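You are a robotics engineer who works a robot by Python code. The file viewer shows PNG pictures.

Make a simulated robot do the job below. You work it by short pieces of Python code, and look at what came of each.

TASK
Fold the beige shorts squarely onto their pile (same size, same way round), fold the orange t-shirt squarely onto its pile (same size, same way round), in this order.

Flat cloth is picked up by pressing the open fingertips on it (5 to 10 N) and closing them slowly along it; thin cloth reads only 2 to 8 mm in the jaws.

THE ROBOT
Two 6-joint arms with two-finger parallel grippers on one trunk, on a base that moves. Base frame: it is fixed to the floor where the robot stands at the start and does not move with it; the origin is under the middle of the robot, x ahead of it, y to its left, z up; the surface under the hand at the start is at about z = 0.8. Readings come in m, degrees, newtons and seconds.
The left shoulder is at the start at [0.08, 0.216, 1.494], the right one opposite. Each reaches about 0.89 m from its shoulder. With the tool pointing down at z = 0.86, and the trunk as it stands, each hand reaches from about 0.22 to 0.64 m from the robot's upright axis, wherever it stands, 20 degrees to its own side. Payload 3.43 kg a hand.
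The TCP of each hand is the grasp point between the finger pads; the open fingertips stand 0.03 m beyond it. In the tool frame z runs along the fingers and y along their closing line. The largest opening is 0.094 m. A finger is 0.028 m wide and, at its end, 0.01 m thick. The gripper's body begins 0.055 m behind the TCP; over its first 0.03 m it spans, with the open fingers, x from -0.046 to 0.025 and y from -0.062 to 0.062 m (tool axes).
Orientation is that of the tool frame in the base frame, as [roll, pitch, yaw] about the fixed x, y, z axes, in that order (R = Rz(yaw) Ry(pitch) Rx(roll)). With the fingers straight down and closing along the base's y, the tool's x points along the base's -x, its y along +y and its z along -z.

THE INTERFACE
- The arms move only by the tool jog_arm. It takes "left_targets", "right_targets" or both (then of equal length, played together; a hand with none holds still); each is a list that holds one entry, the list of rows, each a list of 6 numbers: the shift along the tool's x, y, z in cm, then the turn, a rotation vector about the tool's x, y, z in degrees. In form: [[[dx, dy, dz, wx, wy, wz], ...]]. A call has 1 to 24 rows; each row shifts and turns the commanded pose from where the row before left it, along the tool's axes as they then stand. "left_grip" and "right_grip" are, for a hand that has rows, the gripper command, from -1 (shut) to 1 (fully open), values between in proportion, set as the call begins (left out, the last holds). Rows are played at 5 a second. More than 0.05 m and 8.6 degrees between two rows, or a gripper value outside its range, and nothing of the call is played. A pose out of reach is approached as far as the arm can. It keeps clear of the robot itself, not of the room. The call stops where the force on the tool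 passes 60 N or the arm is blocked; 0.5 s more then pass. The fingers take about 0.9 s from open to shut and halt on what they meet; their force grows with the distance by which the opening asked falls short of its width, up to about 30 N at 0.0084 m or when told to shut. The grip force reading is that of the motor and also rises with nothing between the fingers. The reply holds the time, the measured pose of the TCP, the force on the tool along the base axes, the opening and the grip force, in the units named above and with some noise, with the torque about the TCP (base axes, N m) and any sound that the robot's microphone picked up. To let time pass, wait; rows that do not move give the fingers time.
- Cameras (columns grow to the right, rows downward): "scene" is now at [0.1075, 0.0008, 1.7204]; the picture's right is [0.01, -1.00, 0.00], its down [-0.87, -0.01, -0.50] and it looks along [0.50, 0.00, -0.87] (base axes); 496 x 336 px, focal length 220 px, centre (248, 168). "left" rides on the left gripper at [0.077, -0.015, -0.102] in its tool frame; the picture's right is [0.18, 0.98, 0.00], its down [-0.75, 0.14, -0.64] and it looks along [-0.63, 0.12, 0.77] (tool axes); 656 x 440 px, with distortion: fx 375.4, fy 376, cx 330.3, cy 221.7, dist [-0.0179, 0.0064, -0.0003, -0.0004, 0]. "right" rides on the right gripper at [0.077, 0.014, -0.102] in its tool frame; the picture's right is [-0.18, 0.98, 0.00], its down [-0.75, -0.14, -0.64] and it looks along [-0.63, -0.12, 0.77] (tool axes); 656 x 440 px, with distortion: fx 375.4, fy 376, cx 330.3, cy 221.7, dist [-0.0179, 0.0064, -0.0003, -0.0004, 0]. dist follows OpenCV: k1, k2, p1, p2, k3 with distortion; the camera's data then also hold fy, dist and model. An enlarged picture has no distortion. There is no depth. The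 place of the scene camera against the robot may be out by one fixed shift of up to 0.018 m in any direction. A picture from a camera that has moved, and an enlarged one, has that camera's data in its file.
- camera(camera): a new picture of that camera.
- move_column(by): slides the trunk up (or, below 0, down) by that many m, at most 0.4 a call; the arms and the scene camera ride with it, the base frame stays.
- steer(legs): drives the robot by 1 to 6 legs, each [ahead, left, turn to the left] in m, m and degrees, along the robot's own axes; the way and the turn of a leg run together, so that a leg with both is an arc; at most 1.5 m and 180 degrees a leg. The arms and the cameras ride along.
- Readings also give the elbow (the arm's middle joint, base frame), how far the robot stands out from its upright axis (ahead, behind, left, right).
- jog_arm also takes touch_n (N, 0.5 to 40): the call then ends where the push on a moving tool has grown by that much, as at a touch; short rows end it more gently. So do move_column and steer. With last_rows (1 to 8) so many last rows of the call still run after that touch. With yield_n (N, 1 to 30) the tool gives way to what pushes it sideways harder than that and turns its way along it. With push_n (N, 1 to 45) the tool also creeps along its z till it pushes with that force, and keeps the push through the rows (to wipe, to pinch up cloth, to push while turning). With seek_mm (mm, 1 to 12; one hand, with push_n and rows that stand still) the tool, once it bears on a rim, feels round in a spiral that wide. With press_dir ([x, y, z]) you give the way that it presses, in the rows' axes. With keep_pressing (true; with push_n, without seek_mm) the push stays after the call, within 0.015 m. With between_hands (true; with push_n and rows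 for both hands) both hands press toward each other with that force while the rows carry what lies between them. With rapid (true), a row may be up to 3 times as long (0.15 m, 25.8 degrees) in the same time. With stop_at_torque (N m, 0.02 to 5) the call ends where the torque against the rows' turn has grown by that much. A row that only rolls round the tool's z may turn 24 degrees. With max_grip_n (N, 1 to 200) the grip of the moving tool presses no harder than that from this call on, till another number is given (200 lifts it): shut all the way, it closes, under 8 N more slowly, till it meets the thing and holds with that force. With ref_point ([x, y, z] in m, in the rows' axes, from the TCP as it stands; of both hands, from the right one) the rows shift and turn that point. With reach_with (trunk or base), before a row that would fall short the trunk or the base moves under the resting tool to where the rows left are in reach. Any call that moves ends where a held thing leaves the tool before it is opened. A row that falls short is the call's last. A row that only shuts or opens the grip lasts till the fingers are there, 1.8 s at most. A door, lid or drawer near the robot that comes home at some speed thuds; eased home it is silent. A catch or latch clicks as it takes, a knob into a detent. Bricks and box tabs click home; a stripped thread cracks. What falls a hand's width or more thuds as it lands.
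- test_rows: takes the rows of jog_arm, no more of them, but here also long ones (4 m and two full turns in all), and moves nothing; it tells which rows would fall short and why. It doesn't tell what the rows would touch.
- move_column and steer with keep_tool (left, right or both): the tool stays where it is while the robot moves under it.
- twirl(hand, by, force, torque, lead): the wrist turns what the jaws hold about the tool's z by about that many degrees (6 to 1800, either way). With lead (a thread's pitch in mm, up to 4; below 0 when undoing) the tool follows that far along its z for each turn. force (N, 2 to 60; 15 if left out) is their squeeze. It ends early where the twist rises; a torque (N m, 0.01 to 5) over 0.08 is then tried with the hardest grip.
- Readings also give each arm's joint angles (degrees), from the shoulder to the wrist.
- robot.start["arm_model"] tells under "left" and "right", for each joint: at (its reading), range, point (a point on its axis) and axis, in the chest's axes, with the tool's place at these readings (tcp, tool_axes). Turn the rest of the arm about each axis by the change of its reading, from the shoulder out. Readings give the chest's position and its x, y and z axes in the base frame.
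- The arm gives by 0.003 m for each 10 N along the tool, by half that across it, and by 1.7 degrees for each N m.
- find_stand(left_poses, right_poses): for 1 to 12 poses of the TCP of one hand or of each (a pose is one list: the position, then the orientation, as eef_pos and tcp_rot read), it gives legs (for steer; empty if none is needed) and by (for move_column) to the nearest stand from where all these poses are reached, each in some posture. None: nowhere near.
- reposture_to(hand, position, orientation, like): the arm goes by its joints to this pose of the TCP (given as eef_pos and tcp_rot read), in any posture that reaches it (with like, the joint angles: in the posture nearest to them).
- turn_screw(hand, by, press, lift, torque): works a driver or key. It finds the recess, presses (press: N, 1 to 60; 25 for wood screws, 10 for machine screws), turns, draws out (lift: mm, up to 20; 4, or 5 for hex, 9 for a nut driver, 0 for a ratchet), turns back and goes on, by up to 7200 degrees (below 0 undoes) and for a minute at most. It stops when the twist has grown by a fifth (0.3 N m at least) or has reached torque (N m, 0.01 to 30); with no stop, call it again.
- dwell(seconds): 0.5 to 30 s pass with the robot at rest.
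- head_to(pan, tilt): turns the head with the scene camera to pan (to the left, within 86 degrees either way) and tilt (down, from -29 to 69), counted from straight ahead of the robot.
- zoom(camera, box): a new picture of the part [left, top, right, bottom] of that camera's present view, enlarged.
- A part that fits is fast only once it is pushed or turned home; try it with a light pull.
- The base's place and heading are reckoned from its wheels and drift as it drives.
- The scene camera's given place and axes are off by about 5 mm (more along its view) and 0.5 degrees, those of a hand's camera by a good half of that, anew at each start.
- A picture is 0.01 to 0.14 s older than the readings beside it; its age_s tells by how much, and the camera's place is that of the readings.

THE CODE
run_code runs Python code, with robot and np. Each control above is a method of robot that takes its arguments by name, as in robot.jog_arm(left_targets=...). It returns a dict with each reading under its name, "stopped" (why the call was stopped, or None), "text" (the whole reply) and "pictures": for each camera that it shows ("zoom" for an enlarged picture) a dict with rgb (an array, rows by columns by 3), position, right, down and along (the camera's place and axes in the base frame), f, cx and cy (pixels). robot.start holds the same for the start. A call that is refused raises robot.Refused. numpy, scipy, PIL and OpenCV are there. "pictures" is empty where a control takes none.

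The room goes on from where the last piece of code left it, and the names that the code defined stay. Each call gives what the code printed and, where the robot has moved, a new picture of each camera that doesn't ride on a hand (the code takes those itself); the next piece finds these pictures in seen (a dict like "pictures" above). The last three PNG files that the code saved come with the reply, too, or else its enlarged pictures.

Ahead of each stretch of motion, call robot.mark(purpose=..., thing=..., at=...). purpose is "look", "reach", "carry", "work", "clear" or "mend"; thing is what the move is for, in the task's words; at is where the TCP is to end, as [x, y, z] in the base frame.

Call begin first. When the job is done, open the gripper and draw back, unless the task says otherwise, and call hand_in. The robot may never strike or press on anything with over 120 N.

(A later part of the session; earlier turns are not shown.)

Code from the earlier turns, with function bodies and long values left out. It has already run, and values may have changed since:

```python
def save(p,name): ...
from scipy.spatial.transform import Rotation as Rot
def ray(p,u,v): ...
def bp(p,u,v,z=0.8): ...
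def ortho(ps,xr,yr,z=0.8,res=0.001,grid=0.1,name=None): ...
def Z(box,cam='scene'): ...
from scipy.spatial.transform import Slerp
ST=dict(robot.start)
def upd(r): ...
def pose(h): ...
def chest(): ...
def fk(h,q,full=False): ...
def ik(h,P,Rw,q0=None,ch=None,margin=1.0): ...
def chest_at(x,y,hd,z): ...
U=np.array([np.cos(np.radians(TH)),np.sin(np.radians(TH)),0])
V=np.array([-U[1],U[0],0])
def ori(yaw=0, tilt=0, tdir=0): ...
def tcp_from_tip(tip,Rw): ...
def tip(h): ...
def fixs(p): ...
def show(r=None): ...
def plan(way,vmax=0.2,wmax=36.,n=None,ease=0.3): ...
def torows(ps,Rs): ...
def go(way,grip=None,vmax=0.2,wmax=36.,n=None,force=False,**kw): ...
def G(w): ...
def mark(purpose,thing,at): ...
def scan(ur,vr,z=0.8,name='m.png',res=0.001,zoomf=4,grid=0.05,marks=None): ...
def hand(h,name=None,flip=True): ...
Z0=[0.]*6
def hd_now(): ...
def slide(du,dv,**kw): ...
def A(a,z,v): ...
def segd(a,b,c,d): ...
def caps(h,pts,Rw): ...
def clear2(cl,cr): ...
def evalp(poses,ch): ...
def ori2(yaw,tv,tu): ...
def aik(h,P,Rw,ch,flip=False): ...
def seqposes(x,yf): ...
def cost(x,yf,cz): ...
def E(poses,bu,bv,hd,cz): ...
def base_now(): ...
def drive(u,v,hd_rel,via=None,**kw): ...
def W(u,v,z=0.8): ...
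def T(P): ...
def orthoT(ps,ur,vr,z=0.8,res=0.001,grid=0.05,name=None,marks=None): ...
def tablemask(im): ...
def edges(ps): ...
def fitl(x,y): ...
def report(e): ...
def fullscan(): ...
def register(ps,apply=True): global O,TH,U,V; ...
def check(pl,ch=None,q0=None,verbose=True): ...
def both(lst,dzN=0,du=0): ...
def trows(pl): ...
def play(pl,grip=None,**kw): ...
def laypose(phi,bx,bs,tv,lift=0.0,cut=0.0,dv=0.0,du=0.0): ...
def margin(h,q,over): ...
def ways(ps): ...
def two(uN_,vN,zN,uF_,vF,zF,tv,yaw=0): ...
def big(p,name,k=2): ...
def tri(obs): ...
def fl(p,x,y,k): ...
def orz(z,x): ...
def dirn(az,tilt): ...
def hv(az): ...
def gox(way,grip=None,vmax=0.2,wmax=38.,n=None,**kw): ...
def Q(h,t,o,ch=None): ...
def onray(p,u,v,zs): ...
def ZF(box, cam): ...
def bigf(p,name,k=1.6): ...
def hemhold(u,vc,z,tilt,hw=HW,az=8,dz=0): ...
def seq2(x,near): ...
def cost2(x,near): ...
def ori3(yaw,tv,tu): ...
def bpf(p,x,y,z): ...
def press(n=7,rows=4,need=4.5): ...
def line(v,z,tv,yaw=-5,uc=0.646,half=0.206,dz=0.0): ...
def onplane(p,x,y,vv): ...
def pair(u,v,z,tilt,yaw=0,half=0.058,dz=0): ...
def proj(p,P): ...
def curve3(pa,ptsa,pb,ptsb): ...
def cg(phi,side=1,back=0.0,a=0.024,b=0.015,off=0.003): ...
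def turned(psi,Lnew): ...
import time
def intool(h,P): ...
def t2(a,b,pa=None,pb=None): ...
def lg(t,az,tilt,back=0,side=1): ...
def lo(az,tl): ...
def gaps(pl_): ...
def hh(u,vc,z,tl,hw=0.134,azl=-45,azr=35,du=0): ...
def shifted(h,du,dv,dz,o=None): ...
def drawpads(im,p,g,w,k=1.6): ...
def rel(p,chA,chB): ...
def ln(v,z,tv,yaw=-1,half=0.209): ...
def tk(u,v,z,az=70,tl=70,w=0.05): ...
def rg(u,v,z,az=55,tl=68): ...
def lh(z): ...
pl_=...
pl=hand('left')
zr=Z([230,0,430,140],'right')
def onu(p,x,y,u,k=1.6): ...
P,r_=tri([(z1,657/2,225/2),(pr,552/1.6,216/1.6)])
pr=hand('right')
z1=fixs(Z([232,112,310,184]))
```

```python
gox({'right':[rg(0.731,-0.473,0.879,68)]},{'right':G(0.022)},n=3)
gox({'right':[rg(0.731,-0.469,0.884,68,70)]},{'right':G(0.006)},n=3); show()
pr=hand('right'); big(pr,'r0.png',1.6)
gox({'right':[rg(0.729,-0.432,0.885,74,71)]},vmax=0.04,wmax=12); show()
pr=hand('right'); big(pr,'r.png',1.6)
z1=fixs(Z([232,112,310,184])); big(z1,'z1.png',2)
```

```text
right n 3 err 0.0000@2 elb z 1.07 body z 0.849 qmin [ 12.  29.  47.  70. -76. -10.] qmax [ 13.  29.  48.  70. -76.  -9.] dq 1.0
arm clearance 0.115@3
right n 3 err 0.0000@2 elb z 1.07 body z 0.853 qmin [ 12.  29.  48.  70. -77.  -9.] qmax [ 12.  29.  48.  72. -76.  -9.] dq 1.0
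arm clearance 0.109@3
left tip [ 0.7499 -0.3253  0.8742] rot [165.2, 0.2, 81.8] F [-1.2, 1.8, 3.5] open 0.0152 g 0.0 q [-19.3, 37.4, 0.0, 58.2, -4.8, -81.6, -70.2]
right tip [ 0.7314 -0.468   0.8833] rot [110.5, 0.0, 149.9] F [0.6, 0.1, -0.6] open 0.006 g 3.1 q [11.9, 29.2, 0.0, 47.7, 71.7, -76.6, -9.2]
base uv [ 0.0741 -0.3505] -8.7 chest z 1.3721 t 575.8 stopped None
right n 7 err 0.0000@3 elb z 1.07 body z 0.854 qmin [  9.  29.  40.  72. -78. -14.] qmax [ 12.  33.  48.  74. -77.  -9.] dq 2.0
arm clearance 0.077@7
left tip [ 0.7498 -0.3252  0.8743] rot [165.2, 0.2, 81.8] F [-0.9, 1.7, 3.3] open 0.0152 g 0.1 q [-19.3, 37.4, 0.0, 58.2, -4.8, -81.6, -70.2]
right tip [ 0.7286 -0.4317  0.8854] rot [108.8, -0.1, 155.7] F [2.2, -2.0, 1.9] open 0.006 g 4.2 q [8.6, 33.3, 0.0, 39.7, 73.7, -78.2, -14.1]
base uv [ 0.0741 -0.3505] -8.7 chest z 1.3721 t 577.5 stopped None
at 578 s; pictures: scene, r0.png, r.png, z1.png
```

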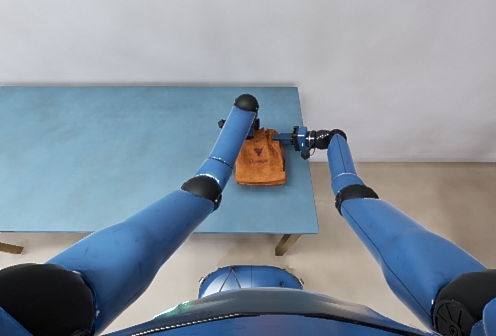

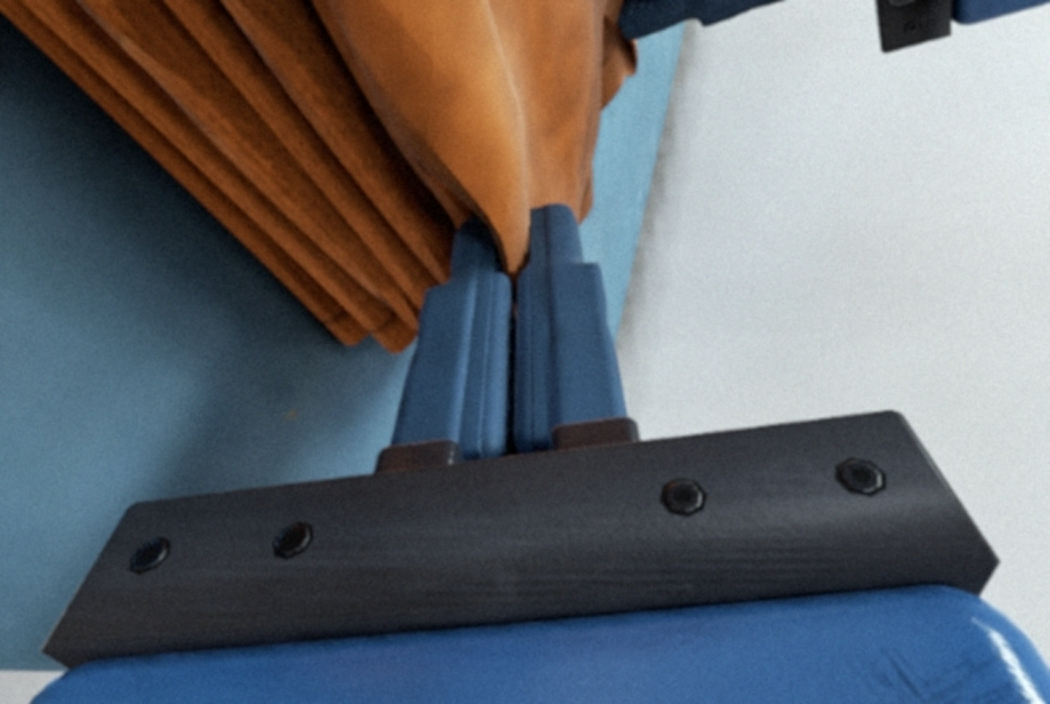

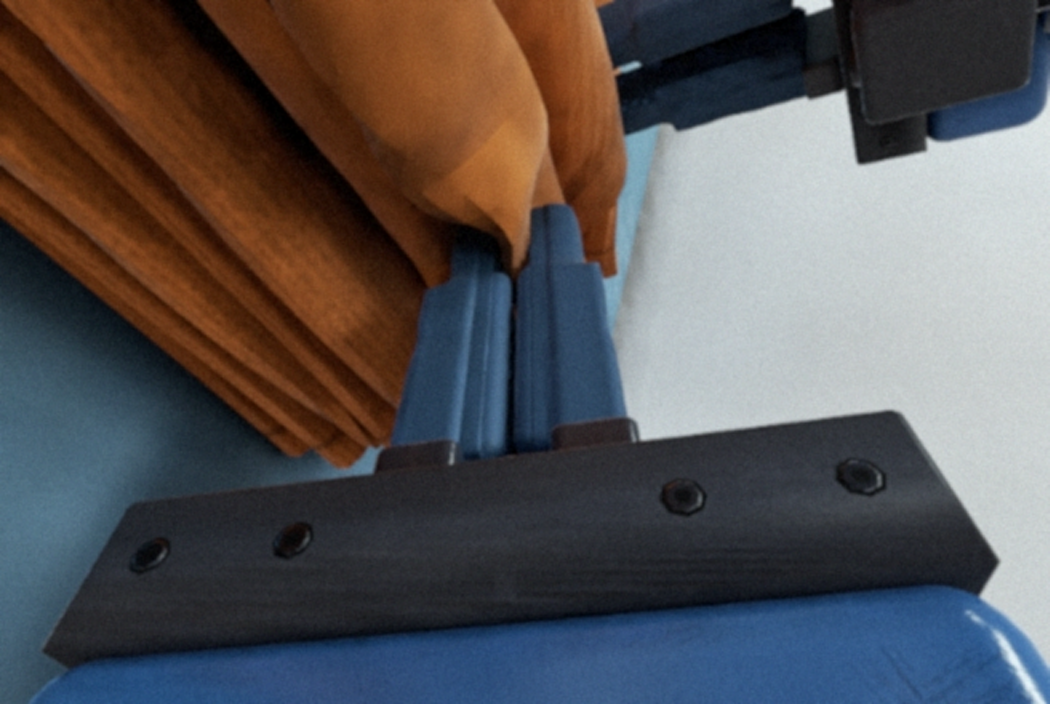

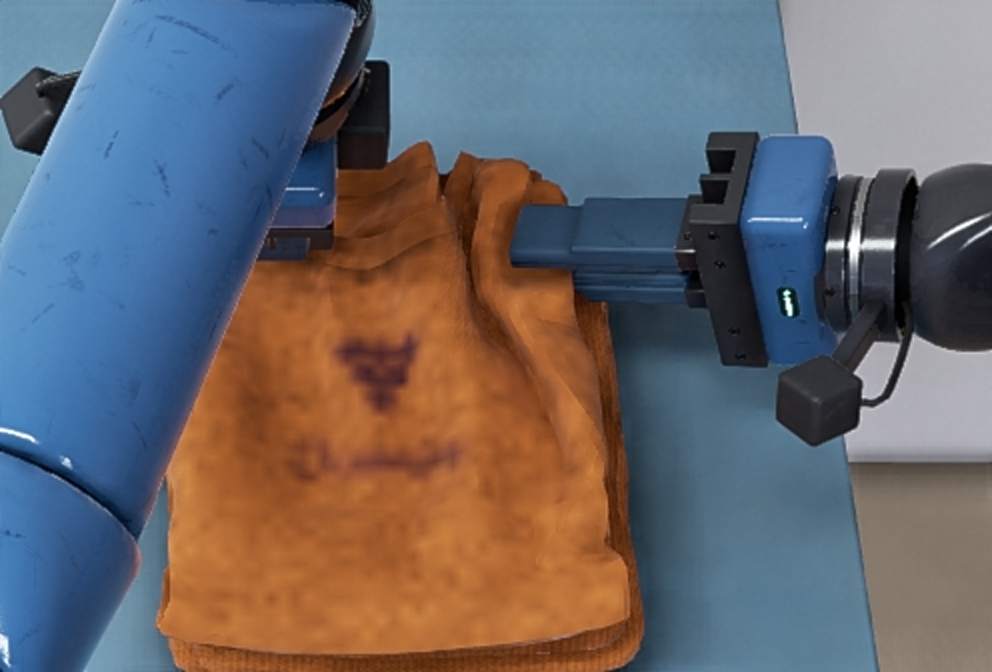

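```python
o_=pose('right')[1]; upv=o_.apply([0,1,0]); upv*=np.sign(upv[2])
for w,dw in ((0.024,0.009),(0.046,0.011)):
    gox({'right':[(tip('right')+upv*dw,o_)]},{'right':G(w)},n=3)
show()
pr=hand('right'); big(pr,'r.png',1.6)
z1=fixs(Z([232,112,310,184])); big(z1,'z1.png',2)
```

```text
right n 3 err 0.0000@1 elb z 1.09 body z 0.854 qmin [  8.  32.  40.  73. -78. -14.] qmax [  9.  33.  43.  74. -78. -12.] dq 2.0
arm clearance 0.072@3
right n 3 err 0.0000@1 elb z 1.08 body z 0.863 qmin [  8.  32.  43.  73. -79. -12.] qmax [  8.  33.  46.  73. -79.  -9.] dq 2.0
arm clearance 0.063@3
left tip [ 0.7499 -0.3253  0.8742] rot [165.2, 0.2, 81.8] F [-0.8, 1.8, 3.4] open 0.0152 g 0.1 q [-19.3, 37.4, 0.0, 58.2, -4.8, -81.6, -70.2]
right tip [ 0.7297 -0.4261  0.9039] rot [108.9, -0.1, 155.8] F [2.2, -1.5, -0.8] open 0.046 g 0.0 q [8.0, 31.3, 0.0, 46.8, 72.8, -79.1, -8.9]
base uv [ 0.0741 -0.3505] -8.7 chest z 1.3721 t 579.4 stopped None
at 579 s; pictures: scene, r.png, z1.png
```

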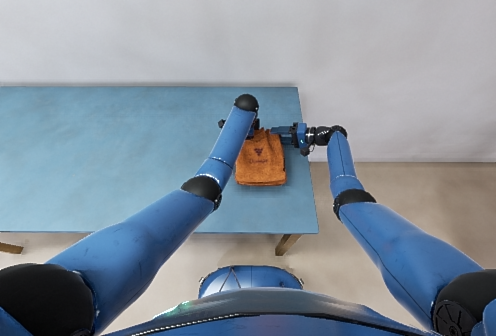

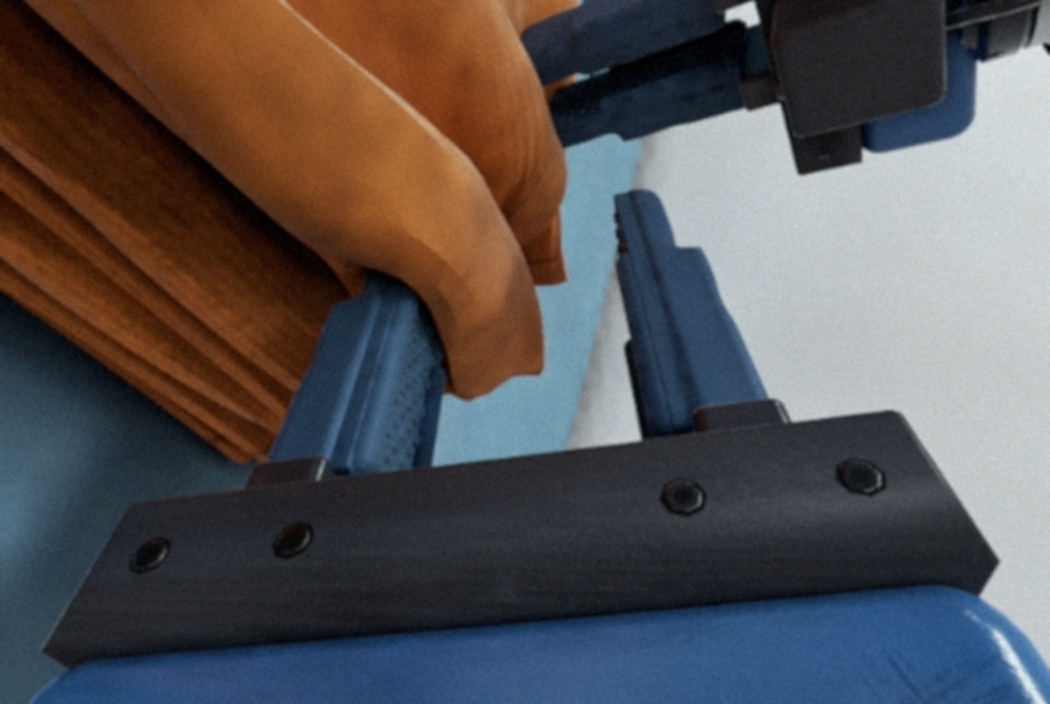

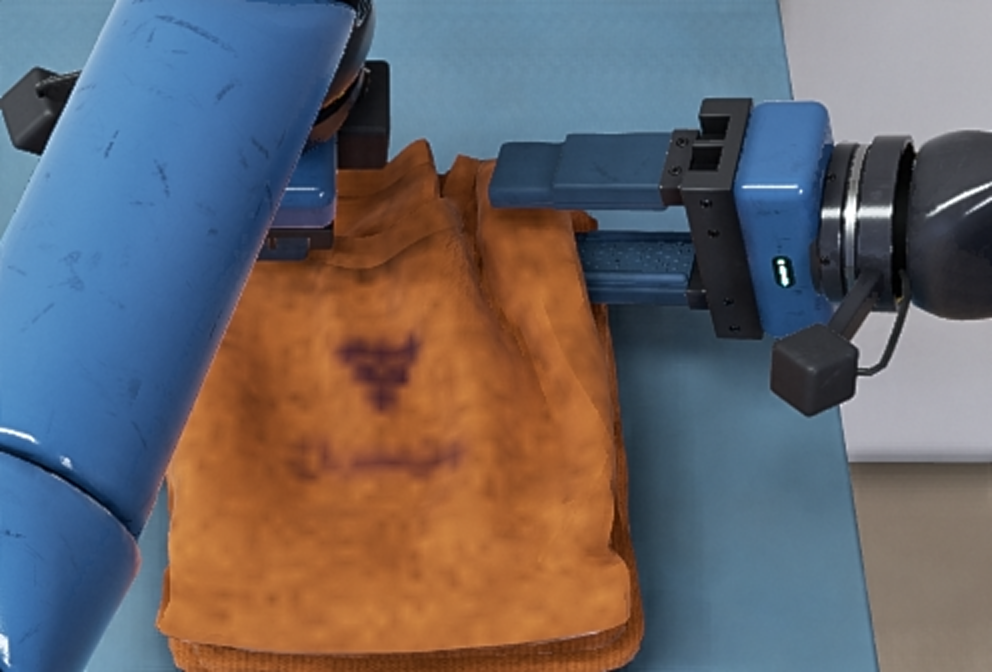

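```python
p1=rg(0.765,-0.434,0.904,66,70); p2=rg(0.785,-0.465,0.908,60,68); p3=rg(0.77,-0.50,0.935,58,60)
print([Q('right',*p_) for p_ in (p1,p2,p3)])
gox({'right':[p1,p2,p3]},vmax=0.07,wmax=20); show()
pr=hand('right'); big(pr,'r.png',1.6)
z1=fixs(Z([232,112,310,184])); big(z1,'z1.png',2)
orthoT([z1],(0.48,0.86),(-0.58,-0.20),0.878,0.0005,0.05,'m.png')
```

```text
[([7.0, 33.0, 45.0, 73.0, -71.0, -6.0], 25.5, 1.09), ([9.0, 32.0, 48.0, 70.0, -68.0, -2.0], 27.7, 1.09), ([12.0, 28.0, 65.0, 58.0, -75.0, 14.0], 40.5, 1.07)]
right n 11 err 0.0000@3 elb z 1.07 body z 0.873 qmin [  7.  28.  45.  58. -79.  -9.] qmax [ 12.  33.  65.  73. -68.  14.] dq 5.0
arm clearance 0.064@0
left tip [ 0.7499 -0.3253  0.8741] rot [165.2, 0.2, 81.8] F [-1.0, 1.8, 3.6] open 0.0152 g 0.1 q [-19.3, 37.4, 0.0, 58.2, -4.8, -81.6, -70.2]
right tip [ 0.77   -0.5006  0.9351] rot [119.6, -0.1, 139.3] F [3.2, 0.9, -0.2] open 0.046 g 0.0 q [11.7, 27.8, 0.0, 65.8, 57.8, -74.3, 13.6]
base uv [ 0.0741 -0.3505] -8.7 chest z 1.3721 t 582.0 stopped None
at 582 s; pictures: scene, r.png, z1.png, m.png
```

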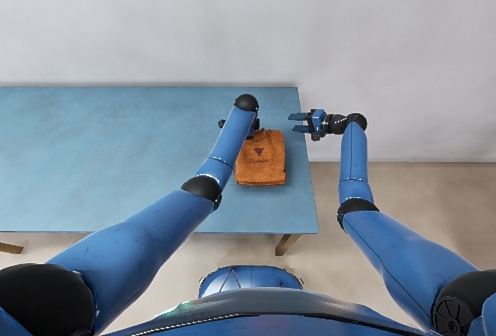

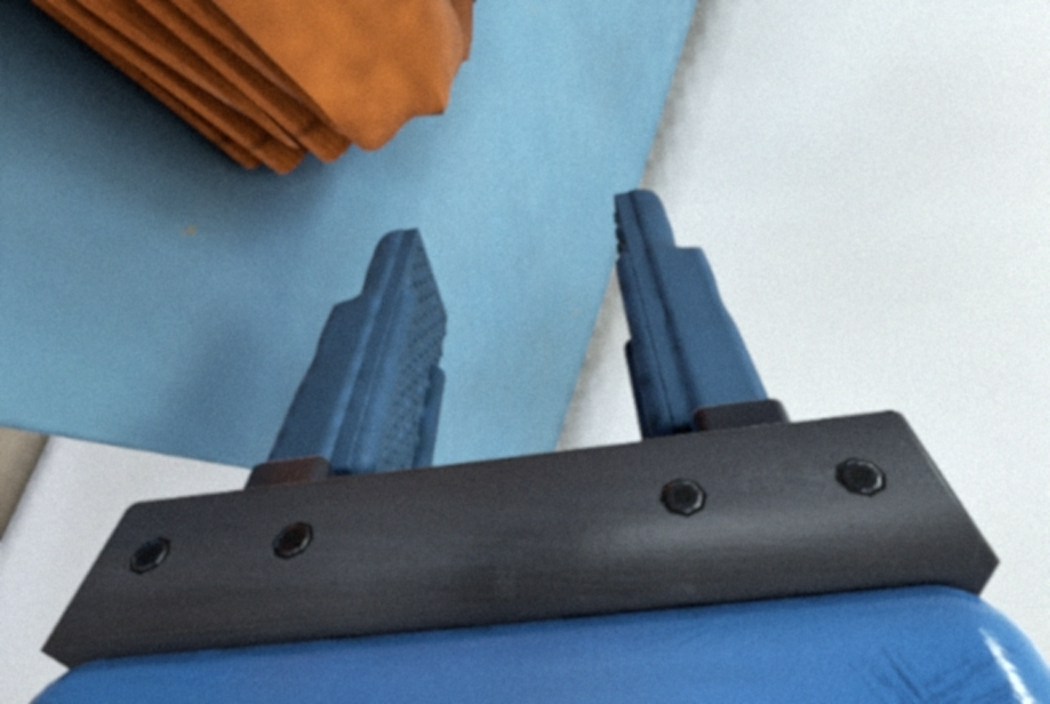

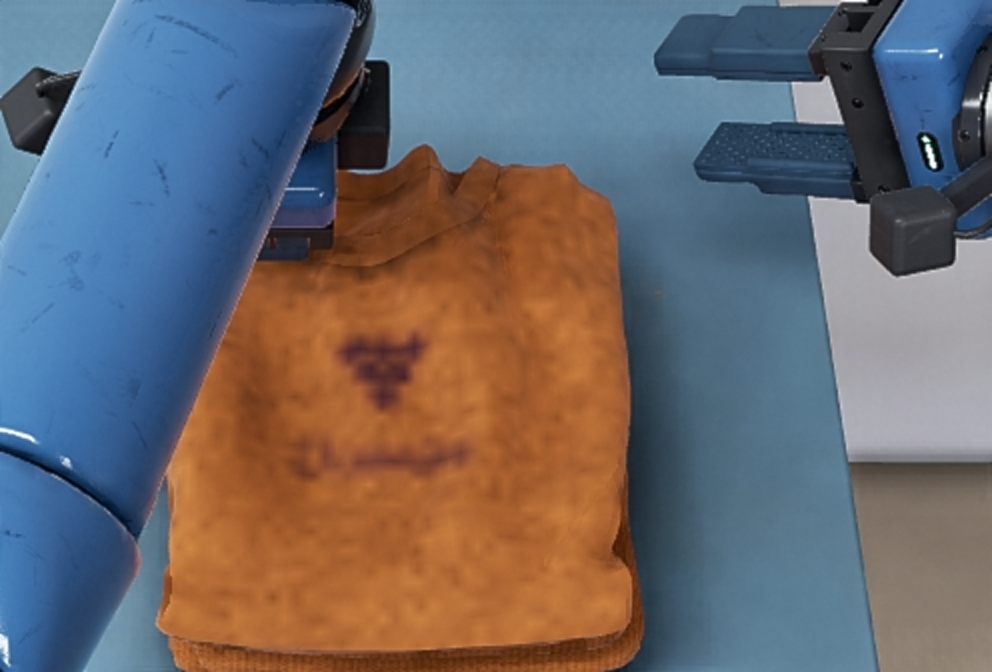

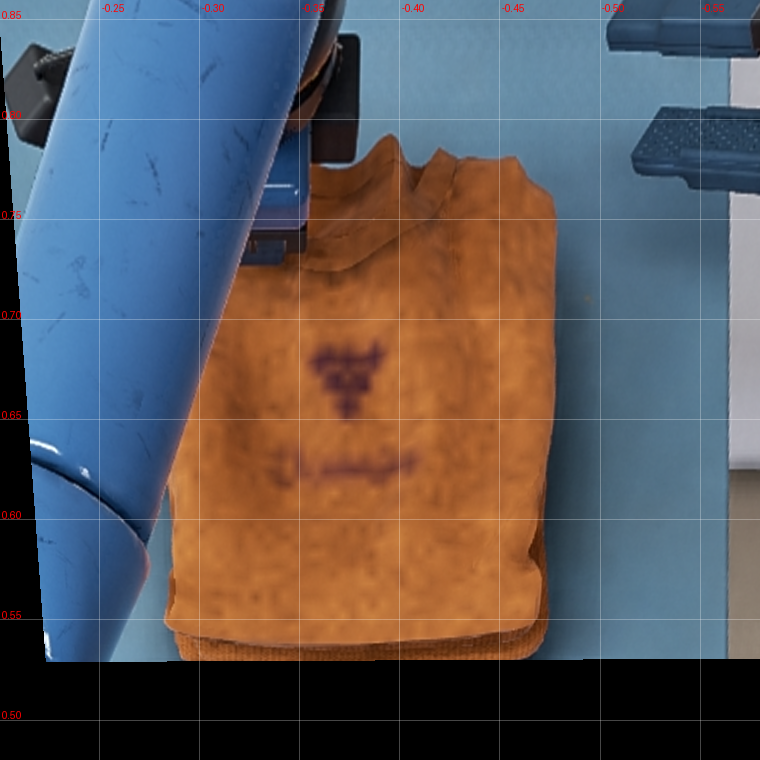

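```python
lf=(W(0.56,-0.10,1.03),orz(dirn(0,22),hv(90))); rf=(W(0.60,-0.63,1.03),orz(dirn(25,35),hv(140)))
print(Q('left',*lf),Q('right',*rf))
SRr=Slerp([0,1],Rot.concatenate([pose('right')[1],rf[1]]))
mark('clear','orange t-shirt',tcp_from_tip(*lf))
gox({'left':[lh(0.90),(W(0.72,-0.305,0.95),lh(0.9)[1]),lf],'right':[(W(0.755,-0.515,0.947),SRr(0.1)),(W(0.72,-0.545,0.975),SRr(0.3)),rf]},vmax=0.16,wmax=30); show()
ps=scan((0.48,0.86),(-0.58,-0.20),0.876,'m.png',res=0.0005)
z1=fixs(Z([222,118,300,190])); big(z1,'z1.png',2)
```

```text
([6.0, 9.0, 133.0, 3.0, -120.0, -94.0], -5.0, 1.02) ([20.0, 10.0, 125.0, 25.0, -108.0, 37.0], 7.4, 1.02)
left n 13 err 0.0135@13 elb z 1.02 body z 0.940 qmin [ -20.    7.   58.   -5. -115.  -94.] qmax [  6.  38. 133.   3. -82. -70.] dq 9.0
right n 13 err 0.0000@13 elb z 1.02 body z 0.923 qmin [  12.   10.   66.   25. -108.   14.] qmax [ 20.  28. 125.  58. -74.  38.] dq 9.0
arm clearance 0.120@0
left hand would fall short: row 10, 11, 12 (row 10: joint 5 at its end (1 is at the shoulder); short by 0.024 m and 0.0 degrees; the last pose is in reach with the trunk moved by 0.05 m; with reach_with the robot looks for a place from which the rows are in reach)
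Traceback (most recent call last):
  File "code180", line 5, in <module>
    gox({'left':[lh(0.90),(W(0.72,-0.305,0.95),lh(0.9)[1]),lf],'right':[(W(0.755,-0.515,0.947),SRr(0.1)),(W(0.72,-0.545,0.975),SRr(0.3)),rf]},vmax=0.16,wmax=30); show()
    ~~~^^^^^^^^^^^^^^^^^^^^^^^^^^^^^^^^^^^^^^^^^^^^^^^^^^^^^^^^^^^^^^^^^^^^^^^^^^^^^^^^^^^^^^^^^^^^^^^^^^^^^^^^^^^^^^^^^^^^^^^^^^^^^^^^^^^^^^^^^^^^^^^^^^^^^^^^^
  File "code58", line 11, in gox
    if not ok or 'every row is in reach' not in t: print(t); raise RuntimeError('path refused by my check')
                                                             ^^^^^^^^^^^^^^^^^^^^^^^^^^^^^^^^^^^^^^^^^^^^^^
RuntimeError: path refused by my check
at 582 s; pictures: scene
```

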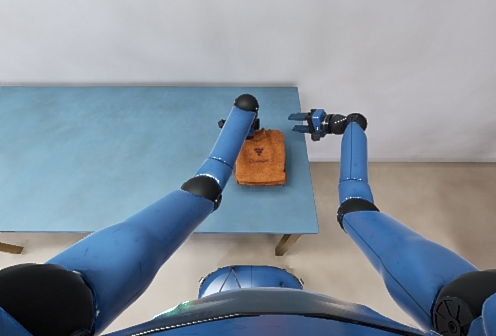

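```python
lf=(W(0.60,-0.10,1.03),orz(dirn(0,38),hv(90))); rf=(W(0.62,-0.63,1.03),orz(dirn(25,42),hv(135)))
print(Q('left',*lf),Q('right',*rf))
SRr=Slerp([0,1],Rot.concatenate([pose('right')[1],rf[1]]))
mark('clear','orange t-shirt',tcp_from_tip(*lf))
pl_=plan({'left':[lh(0.90),(W(0.72,-0.305,0.95),orz(dirn(0,20),hv(90))),lf],'right':[(W(0.755,-0.515,0.947),SRr(0.1)),(W(0.72,-0.545,0.975),SRr(0.3)),rf]},0.16,30); ok=check(pl_); t=trows(pl_); print(ok,t[:400])
if ok and 'every row' in t:
    a_={h:(v[0][:5],v[1][:5]) for h,v in pl_.items()}; b_={h:(v[0][4:],v[1][4:]) for h,v in pl_.items()}
    play(a_); play(b_,{'left':1,'right':1}); show()
    ps=scan((0.48,0.86),(-0.58,-0.20),0.876,'m.png',res=0.0005)
    z1=fixs(Z([222,118,300,190])); big(z1,'z1.png',2)
    pl=hand('left'); bigf(pl,'l.png',1.6)
```

```text
([7.0, 3.0, 133.0, 4.0, -98.0, -94.0], 14.2, 1.01) ([22.0, 9.0, 123.0, 30.0, -99.0, 42.0], 15.9, 1.02)
left n 13 err 0.0000@2 elb z 1.01 body z 0.940 qmin [ -20.    3.   58.   -7. -102.  -94.] qmax [  7.  38. 133.   4. -82. -70.] dq 10.0
right n 13 err 0.0000@11 elb z 1.02 body z 0.923 qmin [ 12.   9.  66.  30. -99.  14.] qmax [ 22.  28. 123.  58. -74.  42.] dq 9.0
arm clearance 0.120@0
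True every row is in reach
left tip [ 0.6007 -0.0998  1.0289] rot [141.7, 0.0, 81.4] F [-0.7, 0.0, 0.3] open 0.094 g 0.0 q [6.9, 2.9, 0.0, 132.8, 4.3, -97.6, -94.8]
right tip [ 0.6216 -0.6297  1.0314] rot [139.2, 10.4, 118.0] F [1.0, 0.2, -1.2] open 0.094 g 0.0 q [21.3, 8.9, 0.0, 123.5, 29.1, -99.2, 41.7]
base uv [ 0.0741 -0.3505] -8.7 chest z 1.3721 t 585.6 stopped None
at 586 s; pictures: scene, m.png, z1.png, l.png
```

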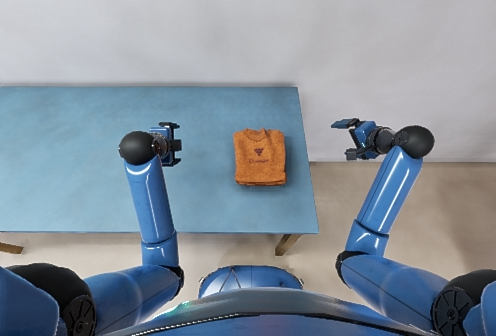

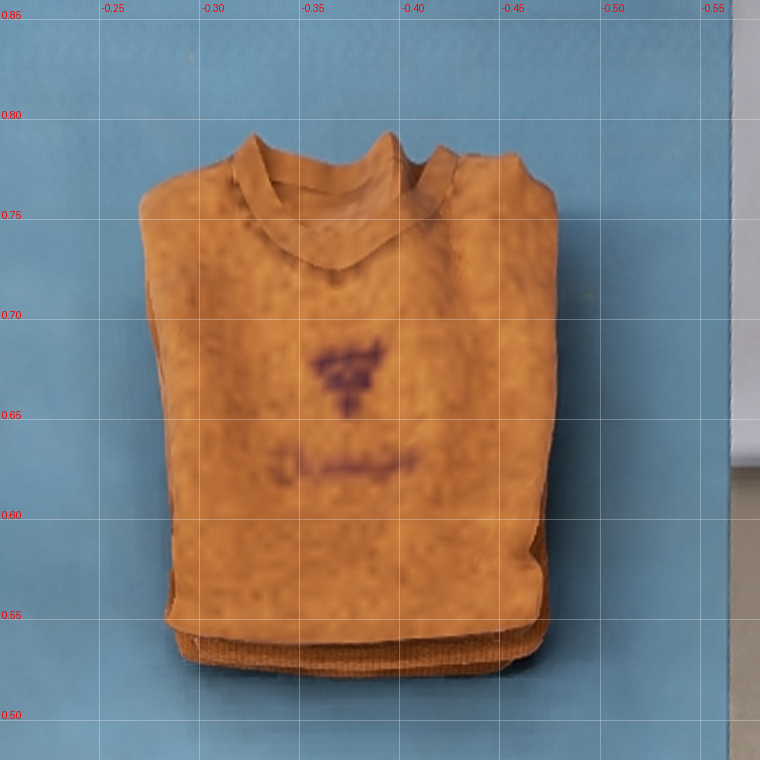

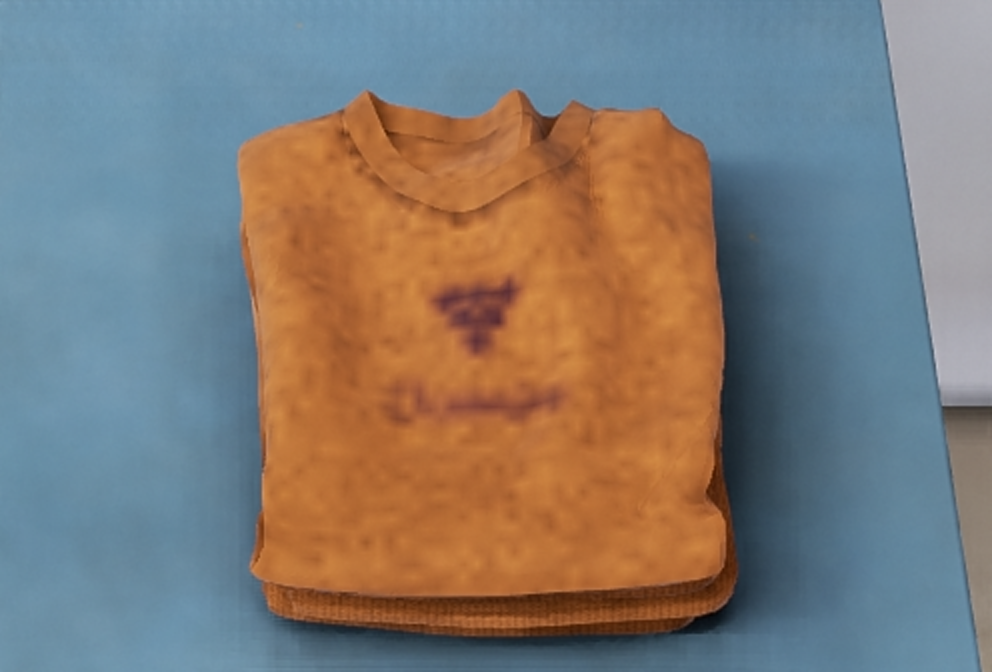

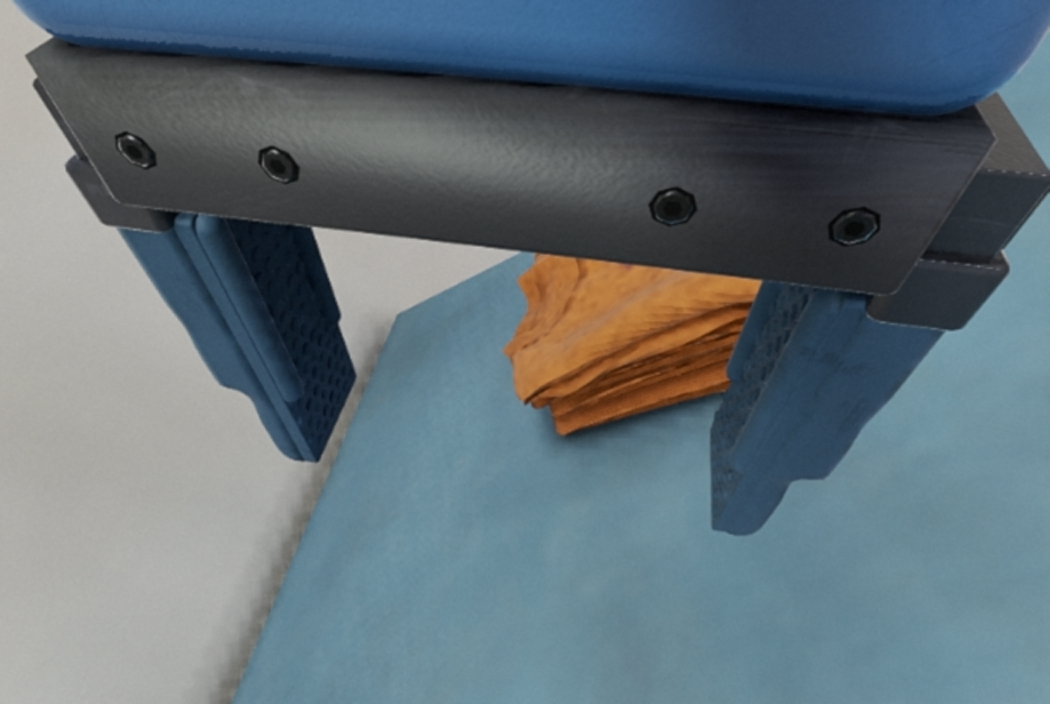

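```python
time.sleep(2.5)
zl=ZF([300,145,480,285],'left'); bigf(zl,'l.png',1.6)
pr=hand('right'); big(pr,'r.png',1.6)
z2_=fixs(Z([222,118,300,190])); big(z2_,'z1.png',2)
print(np.abs(z2_['rgb'].astype(float)-z1['rgb']).mean())
```

```text
0.710033442140297
at 586 s; pictures: l.png, r.png, z1.png
```

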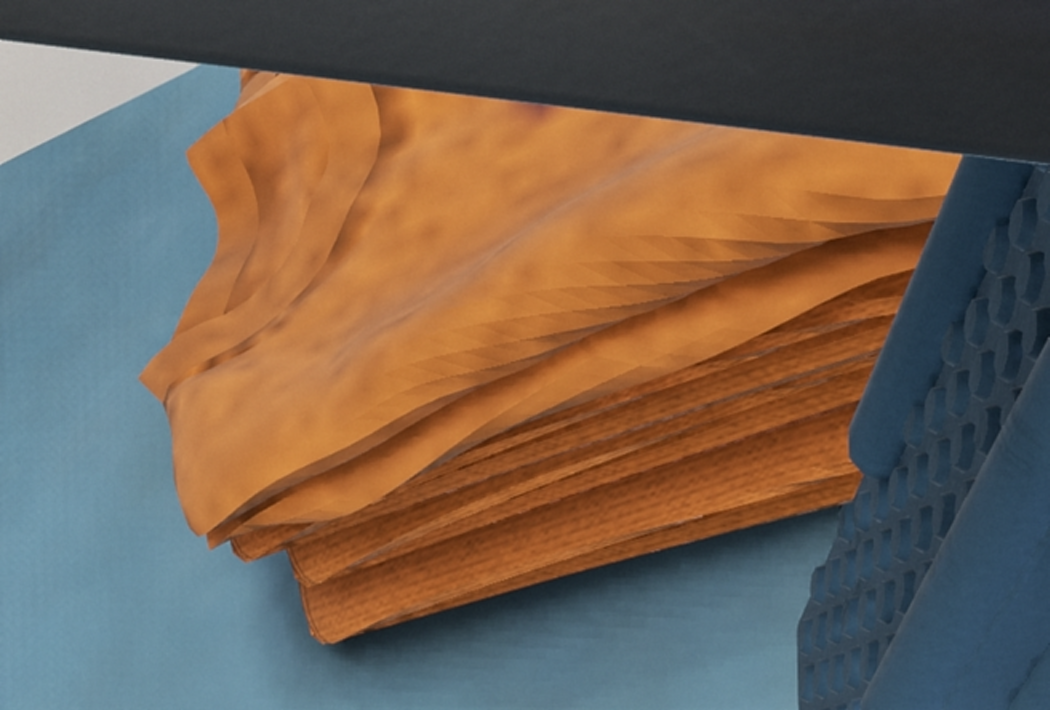

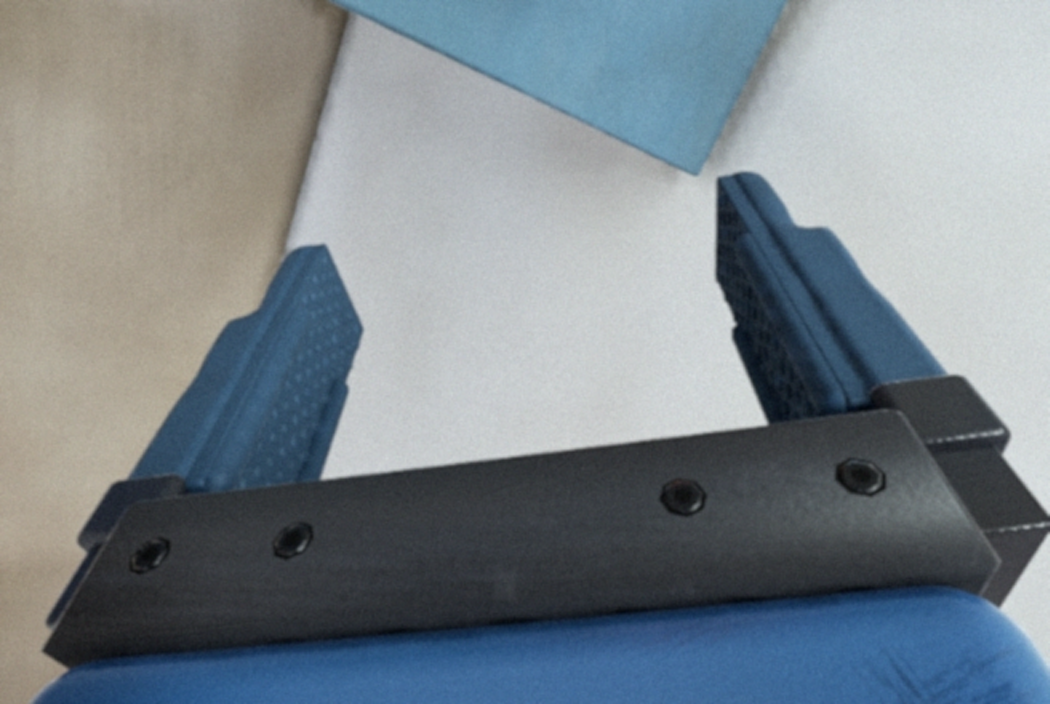

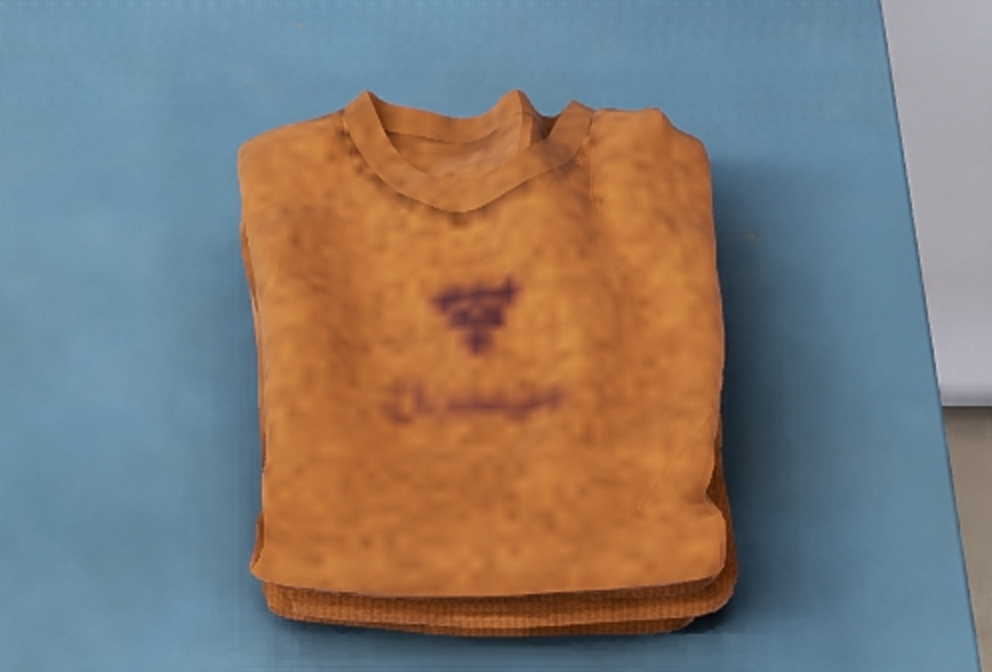

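```python
t2((517,90),(188,150),z2_,zl); t2((367,91),(140,378),z2_,zl); t2((242,146),(198,535),z2_,zl)
```

```text
[ 0.7837 -0.3938  0.8876] [0.0004, 0.0004]
[ 0.7945 -0.3268  0.8739] [0.0003, 0.0003]
[ 0.7655 -0.2709  0.8701] [0.0004, 0.0004]
at 586 s; pictures: none, as the robot has not moved
```

Request:
hand_in()

```text
Handed in.
```

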